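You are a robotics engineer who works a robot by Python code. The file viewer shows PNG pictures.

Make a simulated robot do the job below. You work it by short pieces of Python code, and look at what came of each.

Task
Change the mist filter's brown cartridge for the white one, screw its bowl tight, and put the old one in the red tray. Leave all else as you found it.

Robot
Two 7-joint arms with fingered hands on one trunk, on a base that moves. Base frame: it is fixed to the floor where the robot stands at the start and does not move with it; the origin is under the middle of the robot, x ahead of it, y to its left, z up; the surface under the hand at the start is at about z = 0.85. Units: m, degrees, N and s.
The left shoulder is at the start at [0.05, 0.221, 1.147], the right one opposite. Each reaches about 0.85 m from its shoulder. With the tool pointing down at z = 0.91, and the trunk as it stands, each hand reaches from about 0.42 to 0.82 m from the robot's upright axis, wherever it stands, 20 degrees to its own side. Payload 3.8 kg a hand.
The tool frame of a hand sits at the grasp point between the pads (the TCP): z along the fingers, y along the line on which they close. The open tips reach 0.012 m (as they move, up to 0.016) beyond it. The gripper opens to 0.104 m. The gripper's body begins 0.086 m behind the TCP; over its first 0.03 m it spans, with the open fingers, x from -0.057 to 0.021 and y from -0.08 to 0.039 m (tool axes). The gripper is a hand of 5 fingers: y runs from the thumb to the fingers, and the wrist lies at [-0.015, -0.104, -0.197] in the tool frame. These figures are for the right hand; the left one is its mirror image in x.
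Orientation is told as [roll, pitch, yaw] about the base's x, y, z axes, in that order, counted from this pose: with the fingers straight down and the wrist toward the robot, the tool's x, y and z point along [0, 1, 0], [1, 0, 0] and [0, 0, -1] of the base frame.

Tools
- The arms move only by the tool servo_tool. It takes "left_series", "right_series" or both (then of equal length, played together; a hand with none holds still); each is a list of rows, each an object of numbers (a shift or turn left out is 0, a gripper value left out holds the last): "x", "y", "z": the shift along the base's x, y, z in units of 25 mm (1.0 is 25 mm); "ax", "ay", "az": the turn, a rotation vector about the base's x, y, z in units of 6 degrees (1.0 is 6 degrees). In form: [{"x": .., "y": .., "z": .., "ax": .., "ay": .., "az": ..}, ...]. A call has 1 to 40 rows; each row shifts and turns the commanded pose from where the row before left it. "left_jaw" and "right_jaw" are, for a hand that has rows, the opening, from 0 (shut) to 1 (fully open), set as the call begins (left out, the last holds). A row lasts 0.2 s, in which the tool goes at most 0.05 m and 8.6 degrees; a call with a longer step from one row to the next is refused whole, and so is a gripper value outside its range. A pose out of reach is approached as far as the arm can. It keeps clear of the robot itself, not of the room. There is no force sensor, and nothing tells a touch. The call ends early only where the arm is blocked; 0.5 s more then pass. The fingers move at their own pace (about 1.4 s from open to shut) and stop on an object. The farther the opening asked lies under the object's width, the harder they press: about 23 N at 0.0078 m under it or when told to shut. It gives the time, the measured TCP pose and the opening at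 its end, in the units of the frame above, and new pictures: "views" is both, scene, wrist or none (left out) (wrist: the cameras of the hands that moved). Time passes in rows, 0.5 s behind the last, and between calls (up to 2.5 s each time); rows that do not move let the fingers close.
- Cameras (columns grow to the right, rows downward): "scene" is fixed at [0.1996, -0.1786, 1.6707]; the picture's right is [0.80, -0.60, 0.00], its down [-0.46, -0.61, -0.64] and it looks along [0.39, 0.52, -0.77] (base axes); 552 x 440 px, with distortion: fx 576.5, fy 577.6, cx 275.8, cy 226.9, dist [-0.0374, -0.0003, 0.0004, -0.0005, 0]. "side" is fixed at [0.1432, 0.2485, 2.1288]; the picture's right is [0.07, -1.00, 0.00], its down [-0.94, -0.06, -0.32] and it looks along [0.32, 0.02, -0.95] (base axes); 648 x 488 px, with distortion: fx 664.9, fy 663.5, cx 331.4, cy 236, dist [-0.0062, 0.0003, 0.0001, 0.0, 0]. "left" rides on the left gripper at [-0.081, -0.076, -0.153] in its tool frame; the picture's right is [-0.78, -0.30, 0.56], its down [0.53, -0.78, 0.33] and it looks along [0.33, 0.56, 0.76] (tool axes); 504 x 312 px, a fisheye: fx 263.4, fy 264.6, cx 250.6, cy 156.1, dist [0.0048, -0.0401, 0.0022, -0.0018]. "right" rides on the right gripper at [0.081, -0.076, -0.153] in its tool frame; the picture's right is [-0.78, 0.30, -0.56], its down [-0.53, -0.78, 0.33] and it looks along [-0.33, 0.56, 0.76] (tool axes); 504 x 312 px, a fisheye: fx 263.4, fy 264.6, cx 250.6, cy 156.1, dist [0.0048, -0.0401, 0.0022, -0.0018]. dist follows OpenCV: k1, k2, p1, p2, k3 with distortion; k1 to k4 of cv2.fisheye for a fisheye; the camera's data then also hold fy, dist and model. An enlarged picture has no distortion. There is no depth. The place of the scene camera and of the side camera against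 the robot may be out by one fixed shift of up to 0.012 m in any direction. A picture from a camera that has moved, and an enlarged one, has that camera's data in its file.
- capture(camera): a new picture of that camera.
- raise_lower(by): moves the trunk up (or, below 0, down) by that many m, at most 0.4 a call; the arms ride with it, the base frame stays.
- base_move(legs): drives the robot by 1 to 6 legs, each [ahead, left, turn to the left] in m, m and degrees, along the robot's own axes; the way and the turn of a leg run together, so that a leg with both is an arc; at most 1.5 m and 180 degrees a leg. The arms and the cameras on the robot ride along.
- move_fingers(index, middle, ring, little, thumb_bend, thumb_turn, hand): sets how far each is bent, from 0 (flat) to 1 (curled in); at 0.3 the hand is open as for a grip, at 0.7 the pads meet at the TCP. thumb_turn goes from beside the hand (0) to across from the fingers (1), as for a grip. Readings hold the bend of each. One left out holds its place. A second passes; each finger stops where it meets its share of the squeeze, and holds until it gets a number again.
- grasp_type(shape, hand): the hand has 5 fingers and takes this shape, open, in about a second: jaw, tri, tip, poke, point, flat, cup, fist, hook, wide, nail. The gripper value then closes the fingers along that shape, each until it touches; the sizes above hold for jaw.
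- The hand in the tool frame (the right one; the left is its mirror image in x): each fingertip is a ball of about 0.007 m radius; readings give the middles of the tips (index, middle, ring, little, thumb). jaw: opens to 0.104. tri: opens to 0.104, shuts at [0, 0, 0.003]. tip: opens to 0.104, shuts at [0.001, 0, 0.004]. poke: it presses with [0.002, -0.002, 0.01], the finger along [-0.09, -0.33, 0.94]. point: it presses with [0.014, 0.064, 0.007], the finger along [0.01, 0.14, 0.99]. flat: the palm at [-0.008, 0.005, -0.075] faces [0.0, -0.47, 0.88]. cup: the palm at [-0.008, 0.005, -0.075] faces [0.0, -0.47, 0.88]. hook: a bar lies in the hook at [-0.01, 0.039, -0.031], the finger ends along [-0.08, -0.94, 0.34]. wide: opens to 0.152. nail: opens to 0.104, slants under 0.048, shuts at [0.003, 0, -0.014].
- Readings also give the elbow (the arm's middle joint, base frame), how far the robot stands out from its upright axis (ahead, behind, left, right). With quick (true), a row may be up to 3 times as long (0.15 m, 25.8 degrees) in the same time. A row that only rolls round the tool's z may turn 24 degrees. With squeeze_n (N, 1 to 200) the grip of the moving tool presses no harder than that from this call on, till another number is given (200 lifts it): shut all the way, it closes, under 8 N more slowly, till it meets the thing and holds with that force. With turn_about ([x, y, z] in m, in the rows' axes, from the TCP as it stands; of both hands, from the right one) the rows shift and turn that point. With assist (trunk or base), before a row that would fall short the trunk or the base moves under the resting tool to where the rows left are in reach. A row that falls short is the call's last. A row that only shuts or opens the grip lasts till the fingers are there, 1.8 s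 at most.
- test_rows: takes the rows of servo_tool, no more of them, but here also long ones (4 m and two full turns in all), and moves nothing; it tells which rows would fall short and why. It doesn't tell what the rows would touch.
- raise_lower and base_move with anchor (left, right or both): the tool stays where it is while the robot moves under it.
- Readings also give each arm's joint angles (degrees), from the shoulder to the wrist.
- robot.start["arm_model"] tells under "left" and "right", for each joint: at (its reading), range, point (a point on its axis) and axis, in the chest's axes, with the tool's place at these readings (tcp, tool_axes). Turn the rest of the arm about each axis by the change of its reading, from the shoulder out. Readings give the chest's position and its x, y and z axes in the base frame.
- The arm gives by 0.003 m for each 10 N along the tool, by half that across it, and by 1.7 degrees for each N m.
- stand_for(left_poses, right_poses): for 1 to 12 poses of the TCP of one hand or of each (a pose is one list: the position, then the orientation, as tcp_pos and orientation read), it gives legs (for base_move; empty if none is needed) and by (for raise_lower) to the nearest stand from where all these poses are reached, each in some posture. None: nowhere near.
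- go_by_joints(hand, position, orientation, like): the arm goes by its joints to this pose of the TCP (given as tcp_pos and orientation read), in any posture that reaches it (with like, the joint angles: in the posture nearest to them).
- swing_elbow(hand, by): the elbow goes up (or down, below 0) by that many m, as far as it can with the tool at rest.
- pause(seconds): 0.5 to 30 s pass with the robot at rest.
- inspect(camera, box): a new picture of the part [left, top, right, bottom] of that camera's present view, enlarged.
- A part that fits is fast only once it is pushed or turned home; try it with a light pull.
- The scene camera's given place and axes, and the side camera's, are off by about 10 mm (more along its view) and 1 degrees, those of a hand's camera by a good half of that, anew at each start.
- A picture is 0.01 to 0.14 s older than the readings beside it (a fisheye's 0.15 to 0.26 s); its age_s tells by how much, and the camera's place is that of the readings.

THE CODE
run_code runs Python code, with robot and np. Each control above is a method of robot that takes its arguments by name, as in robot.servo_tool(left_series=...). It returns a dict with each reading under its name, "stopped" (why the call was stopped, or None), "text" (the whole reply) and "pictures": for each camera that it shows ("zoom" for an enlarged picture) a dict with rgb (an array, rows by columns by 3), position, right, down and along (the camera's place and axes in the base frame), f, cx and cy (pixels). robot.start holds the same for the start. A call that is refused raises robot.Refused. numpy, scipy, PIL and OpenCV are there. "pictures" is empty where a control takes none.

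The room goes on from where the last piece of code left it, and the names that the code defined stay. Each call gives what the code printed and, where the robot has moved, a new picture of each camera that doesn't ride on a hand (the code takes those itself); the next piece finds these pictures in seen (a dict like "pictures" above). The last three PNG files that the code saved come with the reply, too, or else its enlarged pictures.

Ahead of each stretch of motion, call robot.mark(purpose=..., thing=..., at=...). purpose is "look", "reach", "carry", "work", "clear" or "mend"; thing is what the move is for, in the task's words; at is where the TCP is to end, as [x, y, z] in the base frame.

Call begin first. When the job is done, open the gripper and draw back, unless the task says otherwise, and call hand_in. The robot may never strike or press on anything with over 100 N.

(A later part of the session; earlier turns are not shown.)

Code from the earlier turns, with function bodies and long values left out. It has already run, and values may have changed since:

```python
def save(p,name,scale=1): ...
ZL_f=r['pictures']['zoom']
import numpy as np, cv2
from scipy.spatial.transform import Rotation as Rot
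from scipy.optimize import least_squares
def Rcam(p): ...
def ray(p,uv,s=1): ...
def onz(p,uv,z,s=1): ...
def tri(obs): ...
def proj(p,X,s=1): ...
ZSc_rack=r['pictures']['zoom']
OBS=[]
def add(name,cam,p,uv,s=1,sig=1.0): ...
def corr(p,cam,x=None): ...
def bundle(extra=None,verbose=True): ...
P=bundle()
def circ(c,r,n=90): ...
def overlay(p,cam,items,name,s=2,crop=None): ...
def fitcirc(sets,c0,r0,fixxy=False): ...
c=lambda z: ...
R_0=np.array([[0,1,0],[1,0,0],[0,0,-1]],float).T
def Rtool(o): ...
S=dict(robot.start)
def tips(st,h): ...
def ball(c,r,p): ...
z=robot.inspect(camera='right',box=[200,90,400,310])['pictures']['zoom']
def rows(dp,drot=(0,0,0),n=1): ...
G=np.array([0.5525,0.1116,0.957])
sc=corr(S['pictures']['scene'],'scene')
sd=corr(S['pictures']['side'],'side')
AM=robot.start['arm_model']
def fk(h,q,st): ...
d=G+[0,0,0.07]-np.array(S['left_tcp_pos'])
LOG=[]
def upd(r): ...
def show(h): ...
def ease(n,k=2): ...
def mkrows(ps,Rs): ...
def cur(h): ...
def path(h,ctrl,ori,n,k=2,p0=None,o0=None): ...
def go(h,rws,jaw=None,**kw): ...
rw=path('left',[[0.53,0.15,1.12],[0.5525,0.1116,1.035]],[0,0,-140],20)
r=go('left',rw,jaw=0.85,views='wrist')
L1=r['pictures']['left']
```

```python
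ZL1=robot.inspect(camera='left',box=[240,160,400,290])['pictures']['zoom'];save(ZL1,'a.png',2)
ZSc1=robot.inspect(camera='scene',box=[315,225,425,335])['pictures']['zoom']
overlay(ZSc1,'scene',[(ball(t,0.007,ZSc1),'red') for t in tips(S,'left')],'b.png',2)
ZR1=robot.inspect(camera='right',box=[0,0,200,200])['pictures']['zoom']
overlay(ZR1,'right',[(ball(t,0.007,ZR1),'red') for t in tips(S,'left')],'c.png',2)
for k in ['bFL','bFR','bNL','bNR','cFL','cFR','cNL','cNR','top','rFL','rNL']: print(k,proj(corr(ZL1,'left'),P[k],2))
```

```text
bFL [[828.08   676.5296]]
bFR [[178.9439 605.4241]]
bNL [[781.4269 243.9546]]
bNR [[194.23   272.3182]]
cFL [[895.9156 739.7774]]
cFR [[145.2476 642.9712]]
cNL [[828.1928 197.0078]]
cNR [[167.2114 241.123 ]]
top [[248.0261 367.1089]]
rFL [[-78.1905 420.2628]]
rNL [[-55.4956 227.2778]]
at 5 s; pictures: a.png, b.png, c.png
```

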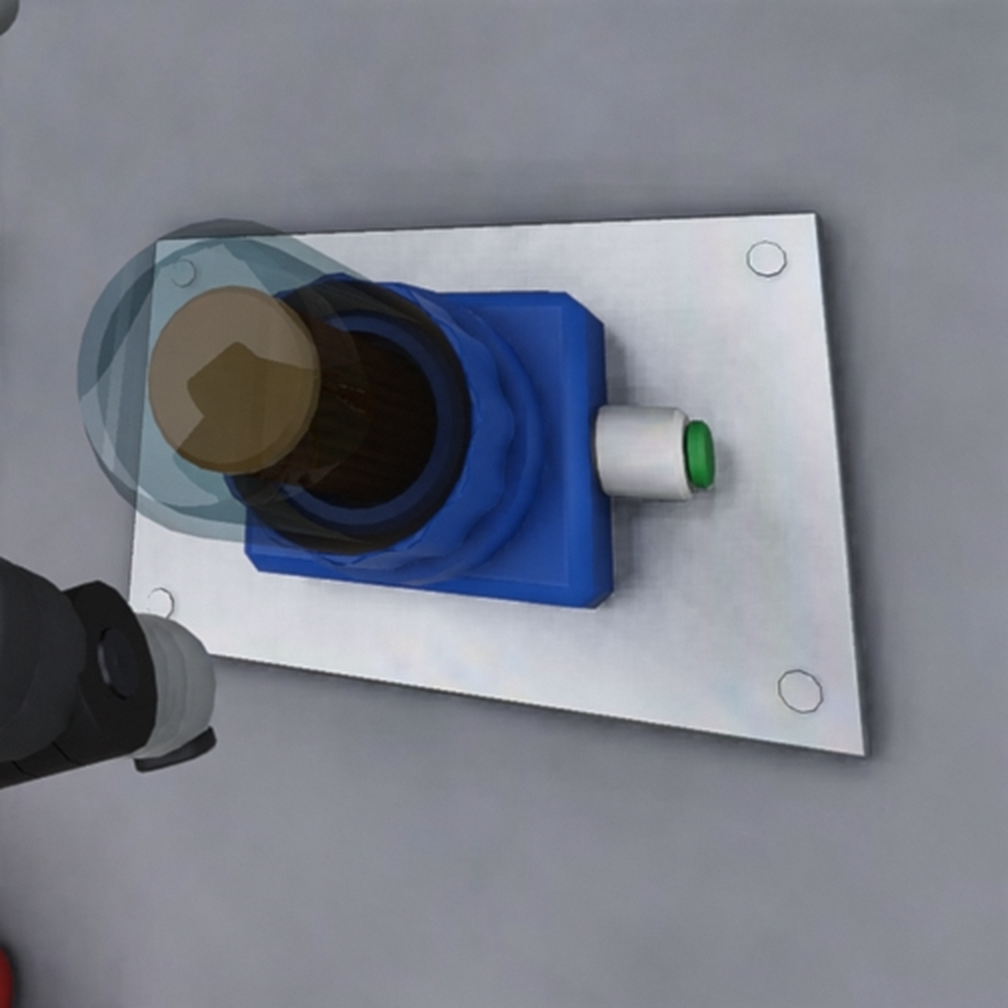

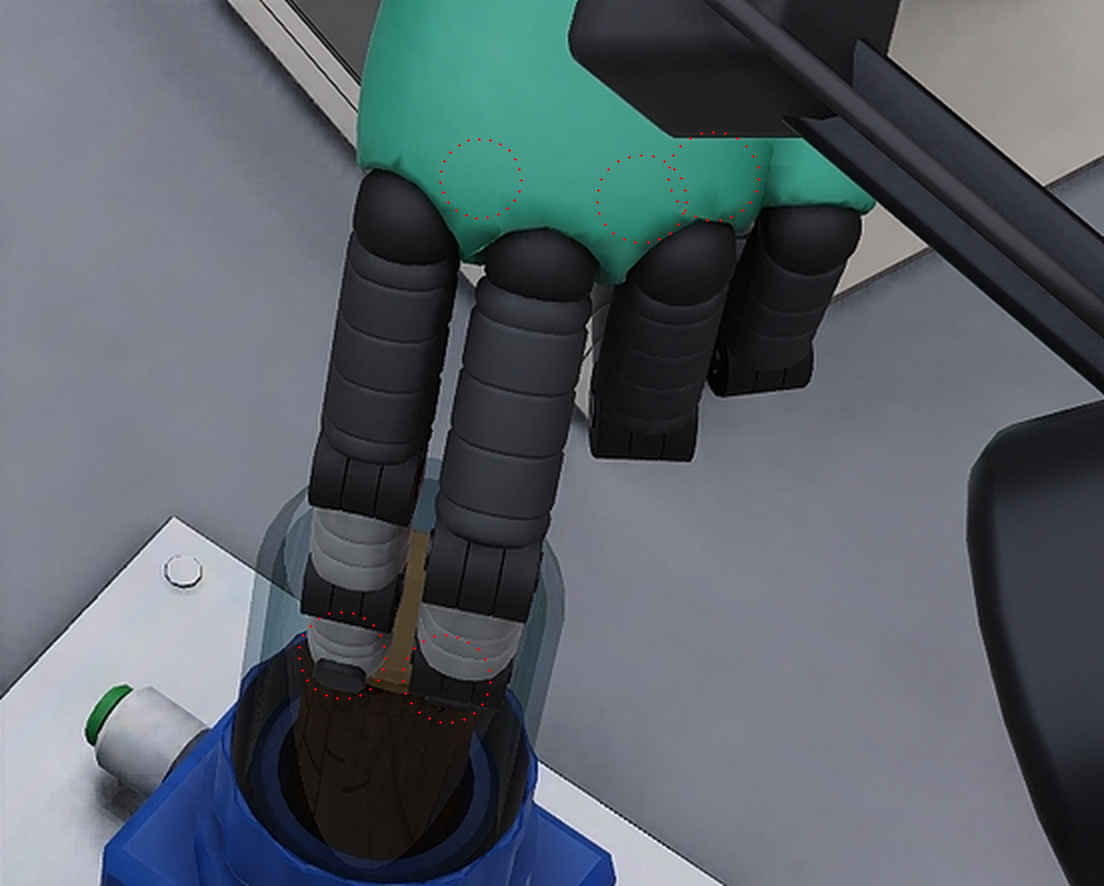

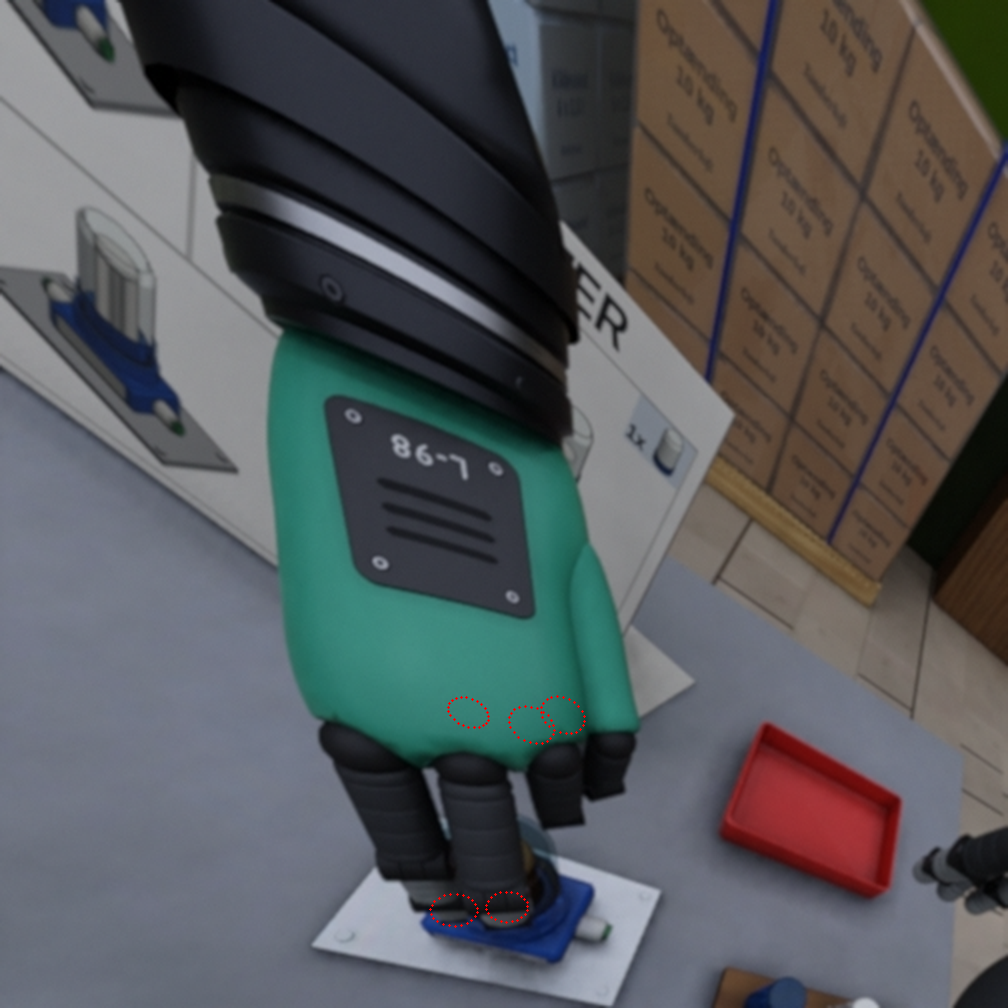

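```python
for k,uv,sg in [('bFL',(800,691),1),('bNL',(766,258),1),('bNR',(182,272),1.5),('bFR',(160,603),1.5),('cFL',(864,754),1.5),('cNL',(815,213),1.5),('cNR',(158,240),1.5),('top',(233,377),2)]: add(k,'left',ZL1,uv,2,sg)
ZL1b=robot.inspect(camera='left',box=[130,130,260,260])['pictures']['zoom'];save(ZL1b,'a.png',2)
P=bundle()
def totool(X,h='left',st=S): return Rtool(st[h+'_orientation']).T@(X-np.array(st[h+'_tcp_pos']))
X,e=tri([(corr(ZSc1,'scene'),(645,430),2),(corr(ZR1,'right'),(561,812),2)]);print('ring PIP',totool(X),e)
ZS1=robot.inspect(camera='side',box=[380,150,490,260])['pictures']['zoom']
overlay(ZS1,'side',[(ball(t,0.007,ZS1),'red') for t in tips(S,'left')],'b.png',2)
for k in ['rFL','rNL']: print(k,proj(corr(ZL1b,'left'),P[k],2))
```

```text
scene [0.355  0.2546 0.3364] [ -1.5903   8.9552 -10.7615]
side [ 0.112   0.2322 -0.0516] [1.3441 1.4145 7.0766]
left [-0.2347  0.1618  0.002 ] [ 0.944   0.8946 -2.4531]
right [-0.2839  0.3477 -0.1517] [ 1.2658 -3.3994  2.438 ]
bFL [0.5815 0.1919 0.8608] [1.156  0.7746 5.6344] [0.6, 0.4, 0.8, 2.1, 1.4]
bFR [0.6139 0.0469 0.8608] [1.6913 1.8792 5.6311] [0.4, 0.2, 1.0, 2.0]
bNL [0.495  0.1726 0.8607] [0.5388 0.6243 5.6275] [0.3, 0.5, 0.4, 1.3, 0.9]
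bNR [0.5277 0.0274 0.8608] [1.1799 1.924  5.6296] [0.2, 0.3, 0.4, 1.4, 2.0]
blue [ 0.5688 -0.0932  0.945 ] [1.9626 3.0991 5.3006] [0.4, 0.0, 0.2]
cFL [0.5891 0.2042 0.8592] [1.2365 0.8255 5.6694] [0.5, 0.4, 0.2, 2.5, 1.2]
cFR [0.6264 0.0392 0.8592] [1.8413 1.9837 5.6684] [0.3, 0.2, 0.2]
cNL [0.4827 0.1802 0.8592] [0.5561 0.632  5.6639] [0.4, 0.4, 0.4, 1.1, 1.1]
cNR [0.5202 0.0153 0.8593] [1.2244 2.0472 5.6658] [0.3, 0.4, 0.4, 0.9, 2.4]
rFL [ 0.59   -0.0474  0.8698] [1.8659 2.6893 5.7283] [0.2, 0.5, 0.8, 1.9]
rNL [ 0.5311 -0.0604  0.8698] [1.5717 2.7644 5.7272] [0.8, 0.2, 0.3, 2.5]
tFL [0.8539 0.0582 0.8911] [4.4969 2.7593 6.2112] [1.0, 1.5, 0.6]
tFR [ 0.8952 -0.1318  0.8912] [5.2154 4.255  6.2508] [0.3, 0.4]
tNL [0.7124 0.0275 0.8911] [3.0552 2.3633 6.2025] [0.3, 0.4, 0.8]
tNR [ 0.7561 -0.1621  0.8912] [3.9762 4.2235 6.2654] [0.4, 0.6]
top [0.5544 0.1098 0.9727] [1.0609 1.1956 4.81  ] [0.4, 0.9, 0.8, 0.6, 1.2]
ring PIP [ 0.0346  0.0188 -0.0287] [0.0004 0.0004]
rFL [[740.9239 673.7613]]
rNL [[775.0649 411.9289]]
at 5 s; pictures: a.png, b.png
```

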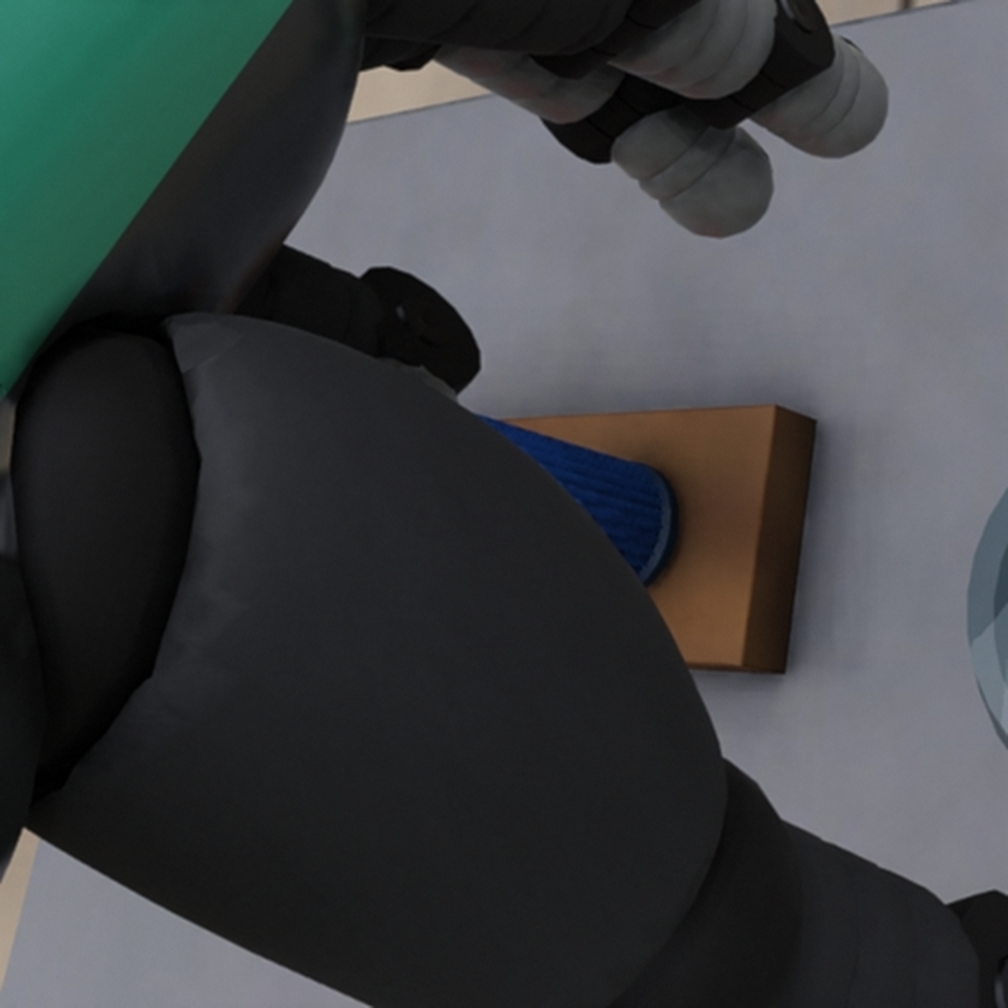

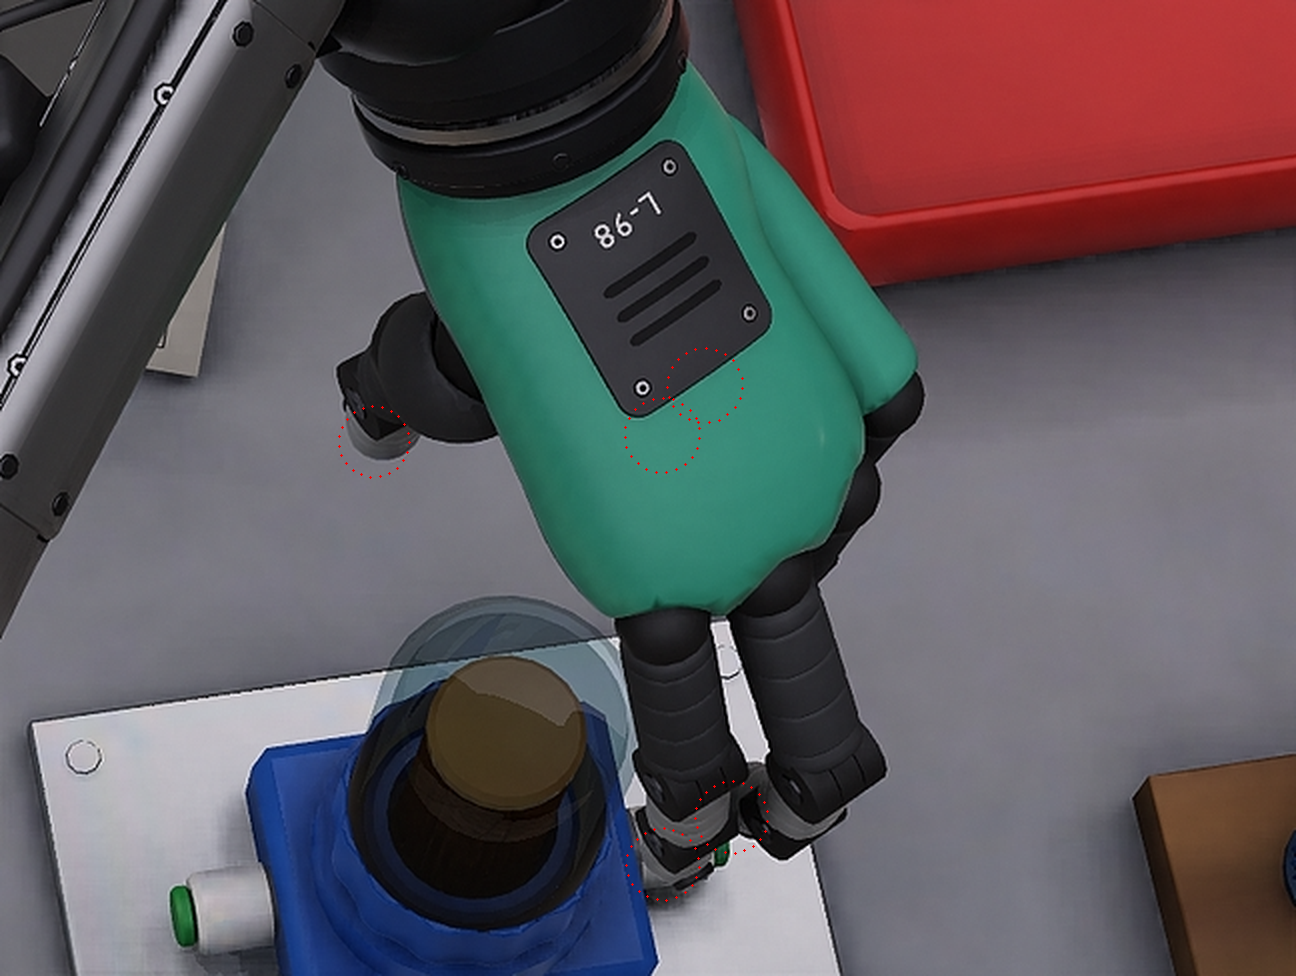

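```python
add('rFL','left',ZL1b,(741,669),2,1.5);add('rNL','left',ZL1b,(776,404),2,1.5)
ZSc1b=robot.inspect(camera='scene',box=[335,160,435,260])['pictures']['zoom'];save(ZSc1b,'c.png',2);S1=dict(S)
P=bundle(verbose=False);print(P['top'])
rw=path('left',[[P['top'][0],P['top'][1],0.965]],[0,0,-140],5)
r=go('left',rw,jaw=0.72)
ZL2=robot.inspect(camera='left',box=[210,130,420,312])['pictures']['zoom'];save(ZL2,'a.png',2)
for k in ['bFL','bFR','bNL','bNR','cFL','cFR','cNL','cNR','top']: print(k,proj(corr(ZL2,'left'),P[k],2))
ZS2=robot.inspect(camera='side',box=[360,175,468,285])['pictures']['zoom'];save(ZS2,'b.png',2);S2=dict(S)
```

```text
[0.5544 0.1101 0.973 ]
t=6.7 left pos [0.5545, 0.1095, 0.9641] ori [-0.1, 0.1, -139.8] w 0.0768 stopped None 
   bend [0.41, 0.41, 0.95, 0.96, 0.4, 0.99] 
   tips [[-0.0092, 0.0435, 0.0049], [0.009, 0.0433, 0.0037], [0.0256, -0.0063, -0.0553], [0.0376, -0.0088, -0.0606], [0.0009, -0.0458, 0.0027]] 
   q [92.4, 17.5, -72.5, 45.1, 110.7, -110.0, -105.2] chest [0.0102, 0.0003, 1.1537]
bFL [[650.8858 608.6721]]
bFR [[128.9369 537.1767]]
bNL [[624.8755 237.0369]]
bNR [[156.3018 266.8926]]
cFL [[707.2823 665.4979]]
cFR [[102.5388 568.5746]]
cNL [[665.873  197.7071]]
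cNR [[138.2747 242.4751]]
top [[127.0834 324.5224]]
at 7 s; pictures: scene, side, c.png, a.png, b.png
```

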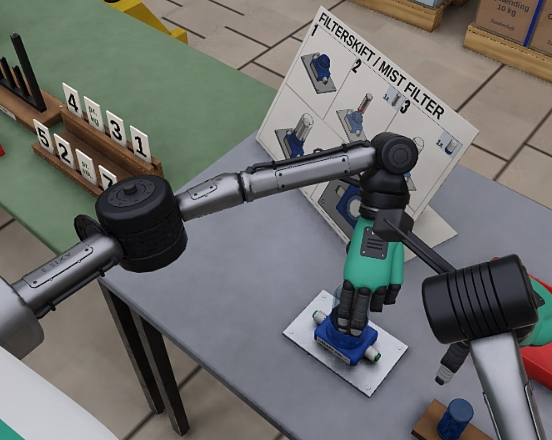

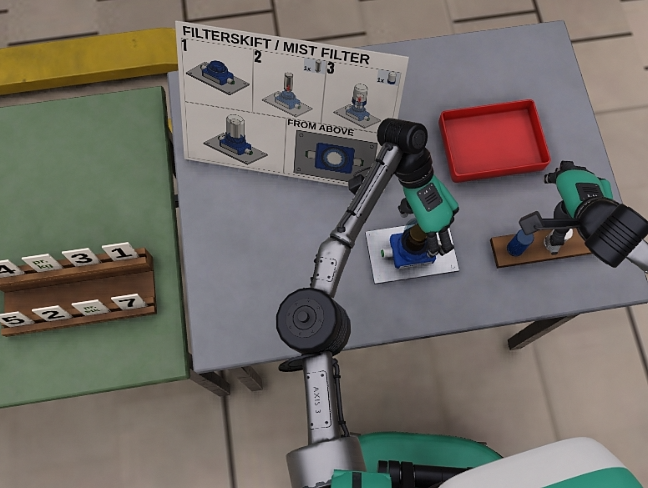

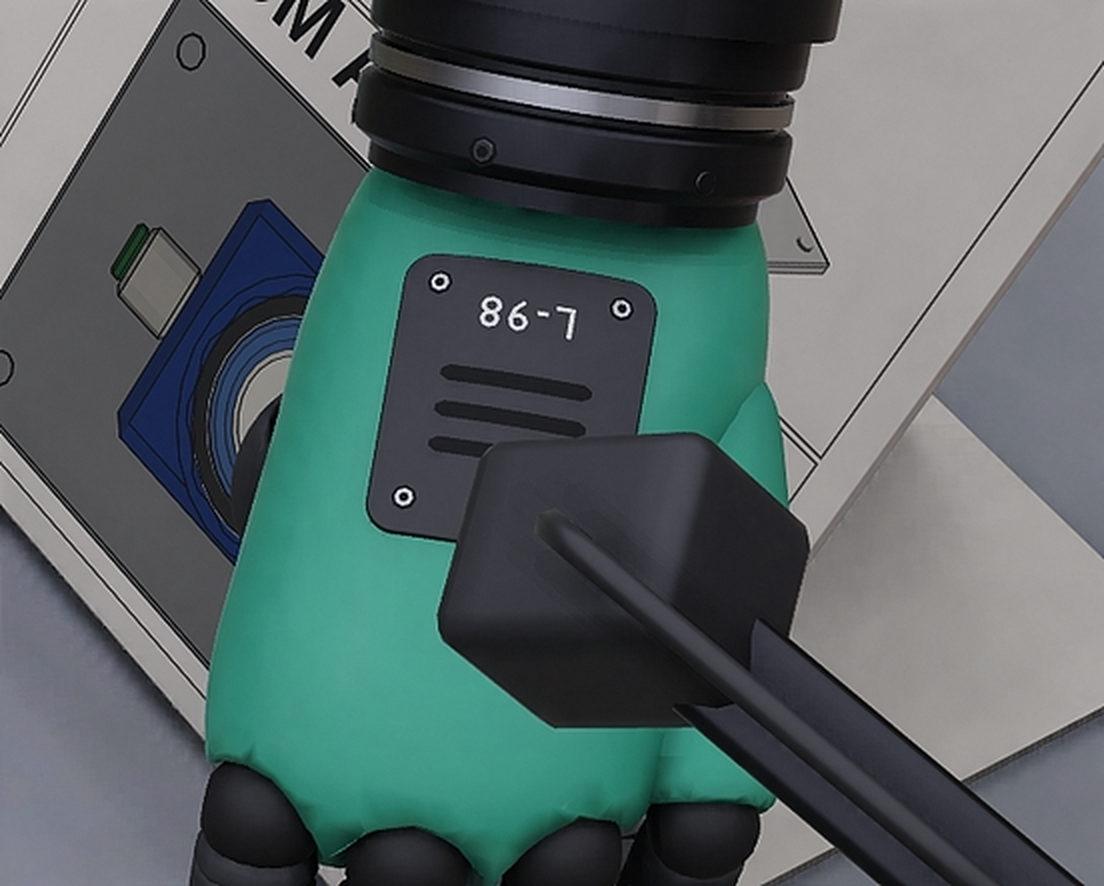

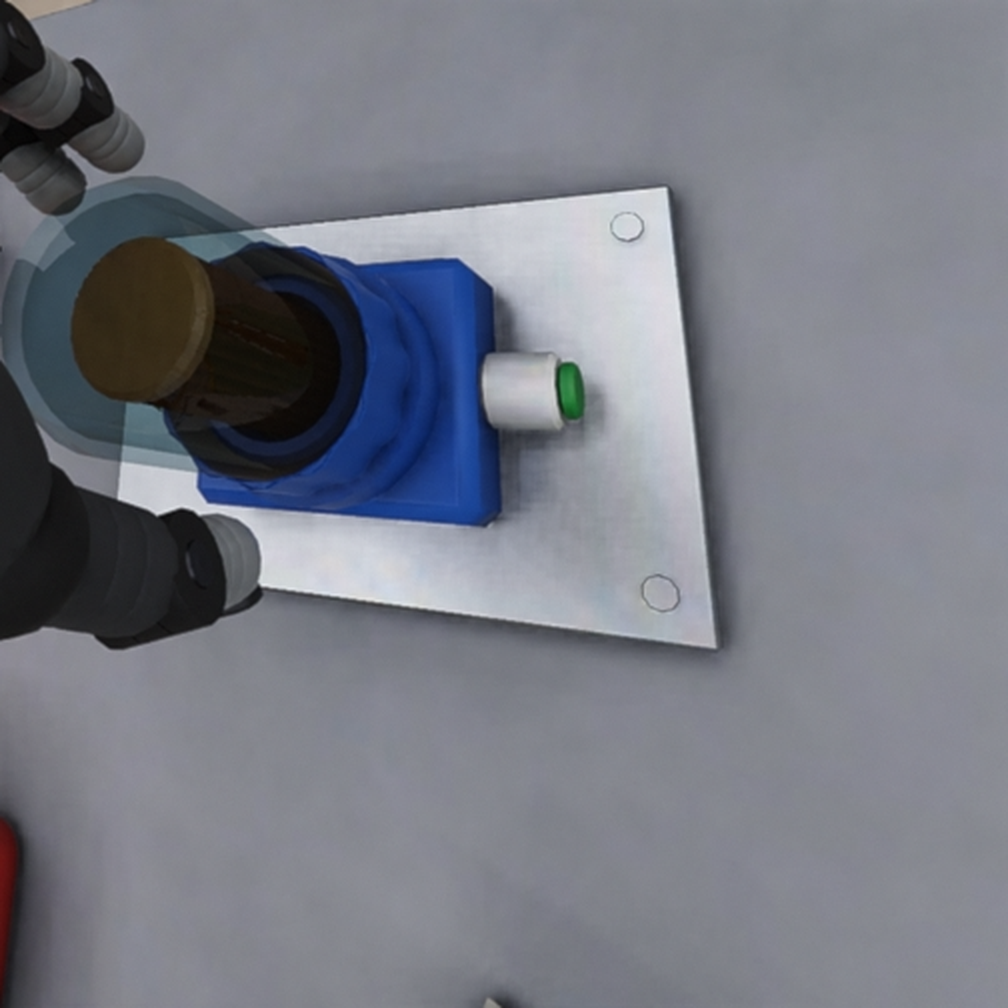

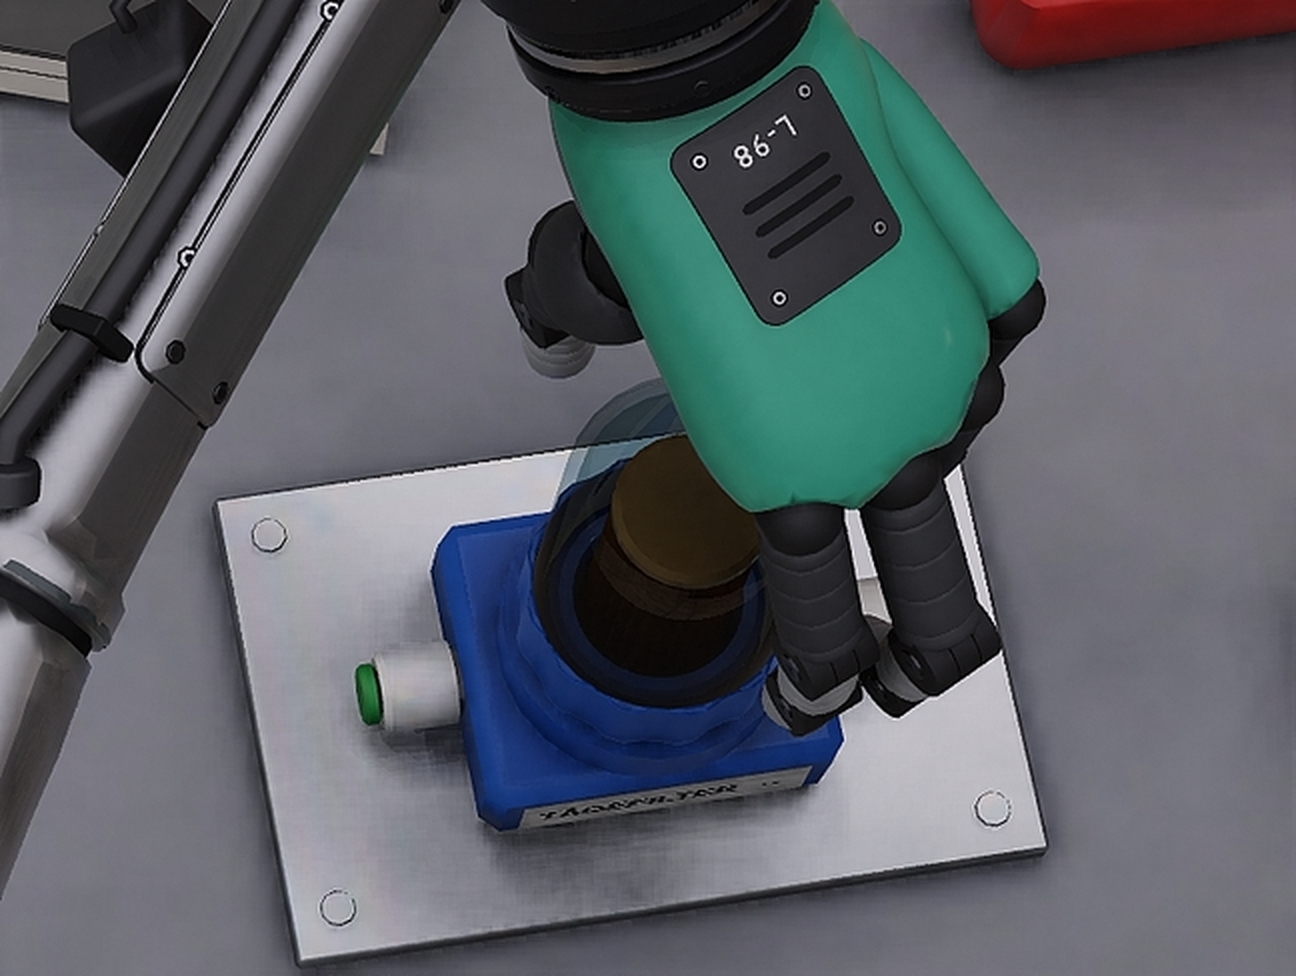

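```python
rr=robot.inspect(camera='left',box=[210,130,420,312]);ZL2b=rr['pictures']['zoom'];save(ZL2b,'a.png',2);print(rr['text'])
print(ZL2['position'],ZL2b['position'],ZL2['along'],ZL2b['along'],ZL2['age_s'],ZL2b['age_s'])
print(np.abs(ZL2['rgb'].astype(int)-ZL2b['rgb']).mean())
ZSc2=robot.inspect(camera='scene',box=[325,205,425,305])['pictures']['zoom'];save(ZSc2,'b.png',2)
for k in ['bFL','bFR','bNL','bNR','cFL','cFR','cNL','cNR','top']: print(k,proj(corr(ZL2b,'left'),P[k],2))
```

```text
1.76 times; it has an f, cx and cy of its own
[0.56   0.2218 1.117 ] [0.56   0.2218 1.117 ] [-0.2069 -0.6133 -0.7623] [-0.2069 -0.6133 -0.7623] 0.255 0.255
13.231418493323256
bFL [[650.8858 608.6721]]
bFR [[128.9369 537.1767]]
bNL [[624.8755 237.0369]]
bNR [[156.3018 266.8926]]
cFL [[707.2823 665.4979]]
cFR [[102.5388 568.5746]]
cNL [[665.873  197.7071]]
cNR [[138.2747 242.4751]]
top [[127.0834 324.5224]]
at 7 s; pictures: a.png, b.png
```

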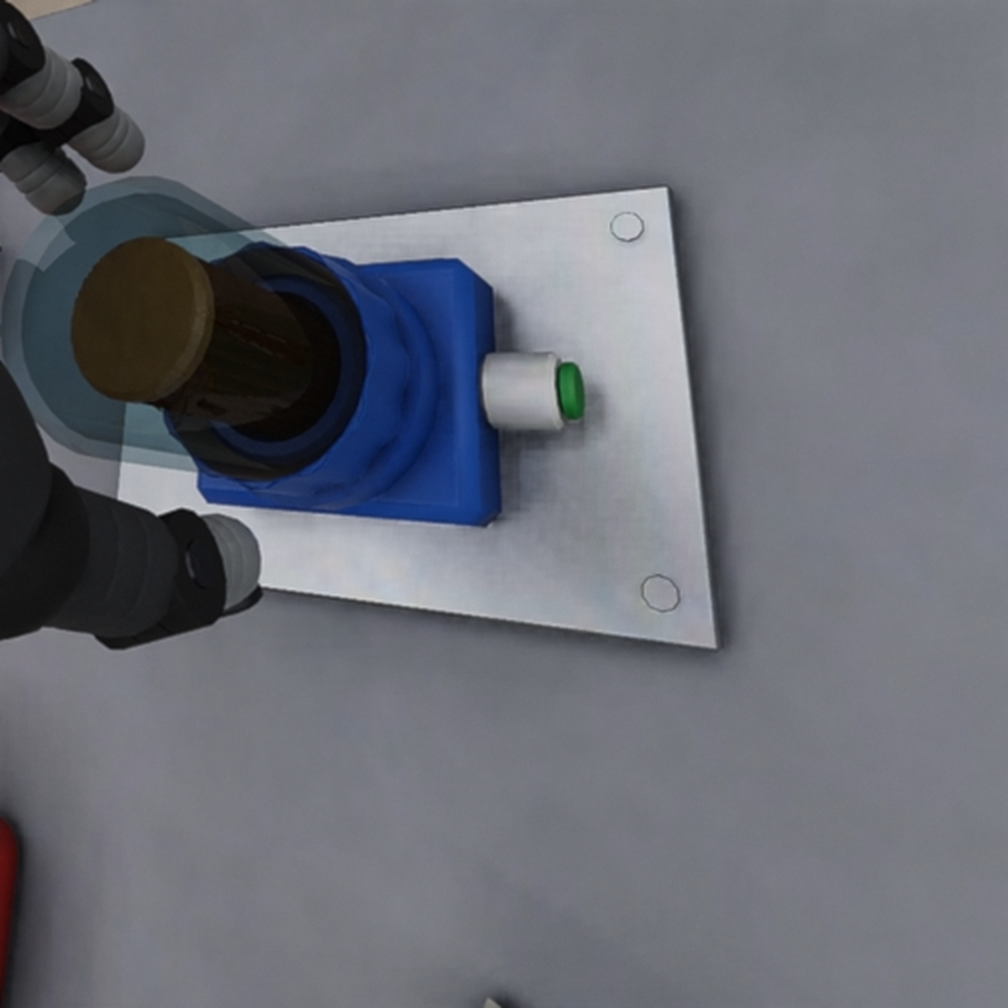

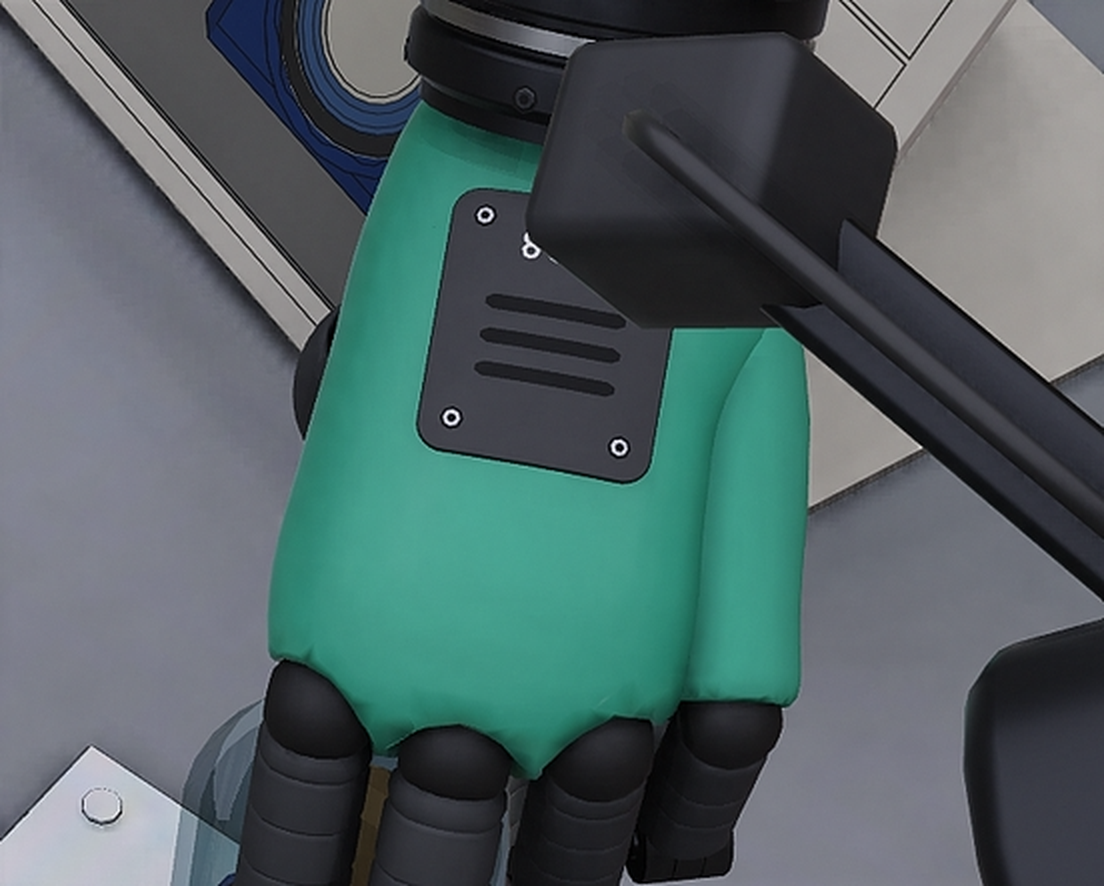

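```python
HO=[]  # hand landmarks: (name,hand,state,cam,pic,uv,scale)
def addh(n,h,st,cam,p,uv,s=2): HO.append((n,h,np.array(st[h+'_tcp_pos']),Rtool(st[h+'_orientation']),cam,p,np.array(uv,float),s,st['time_s']))
for n,uv in dict(s1=(558,241),s2=(669,166),s3=(749,313),s4=(642,387)).items(): addh(n,'left',S1,'side',ZS1,uv)
for n,uv in dict(s1=(440,281),s2=(621,308),s4=(403,496)).items(): addh(n,'left',S1,'scene',ZSc1b,uv)
for n,uv in dict(s1=(353,415),s2=(495,468),s3=(512,596),s4=(380,562)).items(): addh(n,'left',S1,'right',ZR1,uv)
for n,uv in dict(s1=(699,161),s2=(804,91),s3=(880,228),s4=(780,298)).items(): addh(n,'left',S2,'side',ZS2,uv)
for n,uv in dict(s1=(485,214),s3=(619,446),s4=(451,417)).items(): addh(n,'left',S2,'scene',ZSc2,uv)
for n in ['s1','s4']:
    for st in (S1,S2):
        X,e=tri([(corr(o[5],o[4]),o[6],o[7]) for o in HO if o[0]==n and o[8]==st['time_s'] and o[4]!='right']);print(n,X,e,totool(X,'left',st))
# camera pose from the plate alone
def pnp(p,cam,obs,s=2):
    def f(x): 
        q=corr(p,cam,x);return np.concatenate([proj(q,P[k],s)[0]-uv for k,uv in obs])
    r=least_squares(f,np.zeros(6),x_scale=1e-3);q=corr(p,cam,r.x);return np.degrees(r.x[:3]),r.x[3:]*1000,(q['position']-p['position'])*1000,np.abs(r.fun).max()
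o2=[('bFL',(660,593)),('bNL',(627,226)),('cFL',(716,648)),('cNL',(667,187)),('top',(137,318))]
print(pnp(ZL2b,'left',o2))
print(pnp(ZL1,'left',[(o[0],o[3]) for o in OBS if o[2] is ZL1]))
print(pnp(ZL_f,'left',[(o[0],o[3]) for o in OBS if o[2] is ZL_f]))
for p,st in ((ZL_f,robot.start),(ZL1,S1),(ZL2b,S2)):
    print(totool(p['position'],'left',st),Rtool(st['left_orientation']).T@p['along'],p['f'],p['cx'],p['cy'])
L2=robot.capture(camera='left')['pictures']['left']
overlay(L2,'left',[(np.array([P[k] for k in ['bFL','bNL','cFL','cNL','top','rFL','rNL','tNL']]),'red')],'a.png',3)
```

```text
s1 [0.5761 0.1267 1.1699] [0.0001 0.0001] [ 0.0037 -0.0282 -0.1349]
s1 [0.5786 0.1254 1.0992] [0.0001 0.0001] [ 0.0032 -0.0289 -0.135 ]
s4 [0.5554 0.1093 1.1554] [0.0001 0.0001] [ 0.0036 -0.0012 -0.1204]
s4 [0.5576 0.1078 1.0849] [0.0001 0.0001] [ 0.0031 -0.0015 -0.1208]
(array([-0.0617,  0.0166,  0.8548]), array([-0.1472,  2.4571, -5.4928]), array([3.4844, 3.4843, 3.4566]), np.float64(0.4901411367654873))
(array([-0.6556,  0.3558, -0.414 ]), array([-0.7628, -0.408 , -1.9094]), array([0.2227, 0.5401, 2.0132]), np.float64(0.8955442289696975))
(array([-0.1162,  0.3652,  0.5504]), array([-1.2564, -1.3551, -0.9708]), array([ 0.8868, -0.0731,  1.8883]), np.float64(4.831786733882154))
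[-0.0815 -0.0762 -0.1514] [0.3352 0.553  0.7628] 494.8 -230.4 399.3
[-0.0814 -0.0767 -0.1521] [0.3375 0.5557 0.7597] 658.5 28.7 35.1
[-0.0825 -0.077  -0.1526] [0.3362 0.5552 0.7607] 462.8 81.8 85.5
at 7 s; pictures: a.png
```

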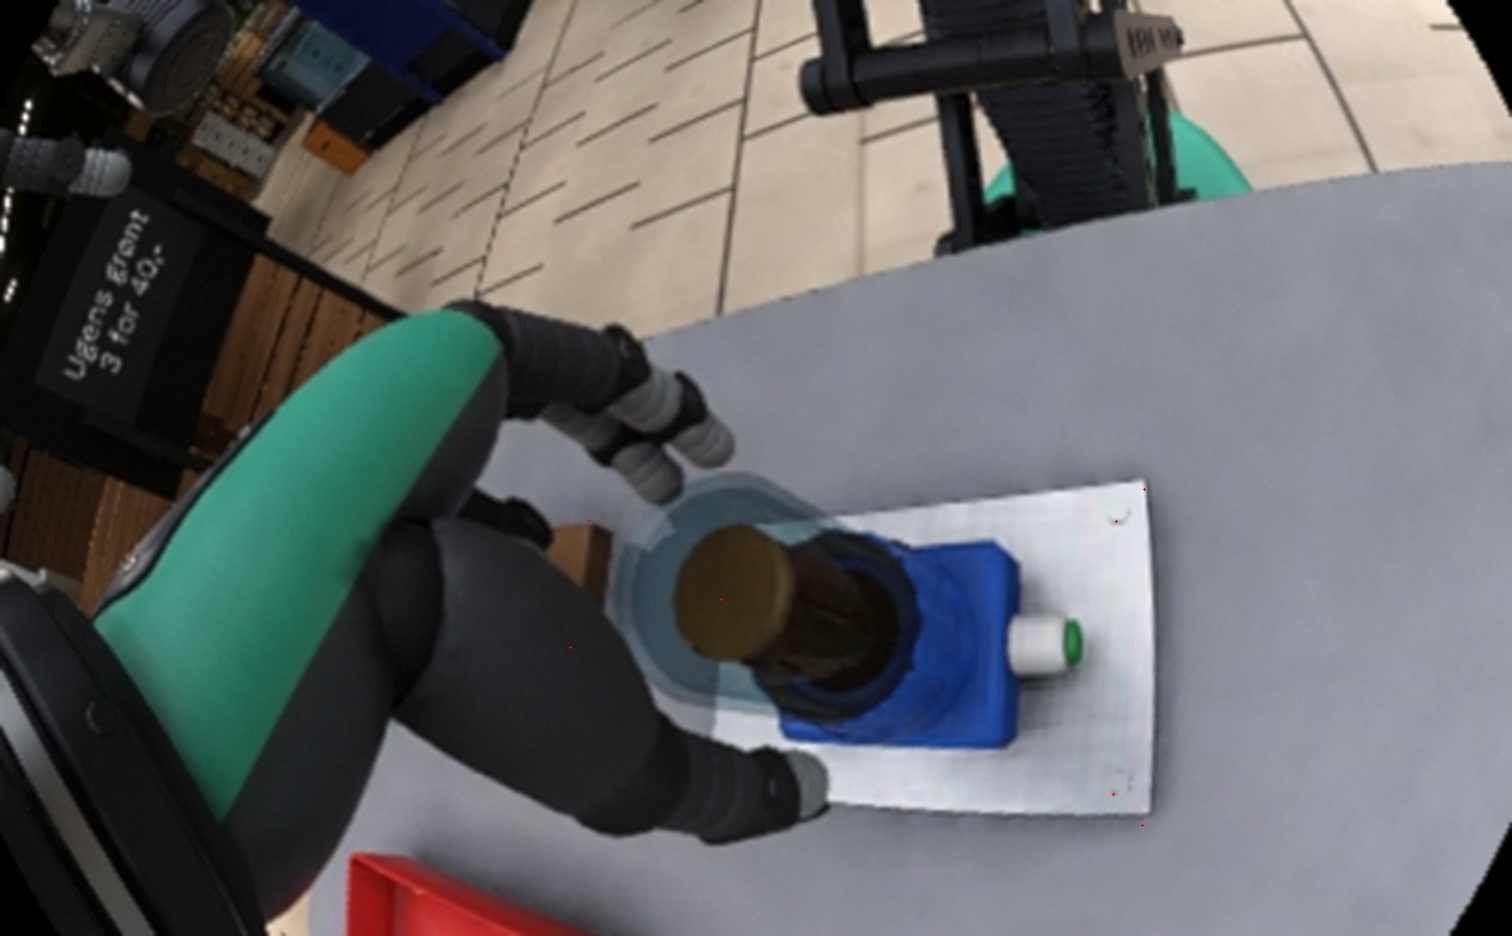

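```python
r=robot.pause(seconds=0.5);upd(r);show('left');S2b=dict(S)
ZL2c=robot.inspect(camera='left',box=[210,130,420,312])['pictures']['zoom'];save(ZL2c,'a.png',2)
ZL2d=robot.inspect(camera='left',box=[150,130,280,250])['pictures']['zoom'];save(ZL2d,'b.png',2)
ZR2=robot.inspect(camera='right',box=[0,60,130,220])['pictures']['zoom'];save(ZR2,'c.png',2)
print(ZL2c['position'],ZL2c['along'])
```

```text
t=7.2 left pos [0.5545, 0.1095, 0.9642] ori [-0.1, 0.1, -139.8] w 0.0768 stopped None 
   bend [0.41, 0.41, 0.95, 0.96, 0.4, 0.99] 
   tips [[-0.0092, 0.0435, 0.0049], [0.009, 0.0433, 0.0037], [0.0256, -0.0063, -0.0553], [0.0376, -0.0088, -0.0606], [0.0009, -0.0458, 0.0027]] 
   q [92.4, 17.5, -72.5, 45.2, 110.8, -110.0, -105.1] chest [0.0102, 0.0003, 1.1537]
[0.56   0.2219 1.1171] [-0.2065 -0.6137 -0.7621]
at 7 s; pictures: scene, side, a.png, b.png, c.png
```

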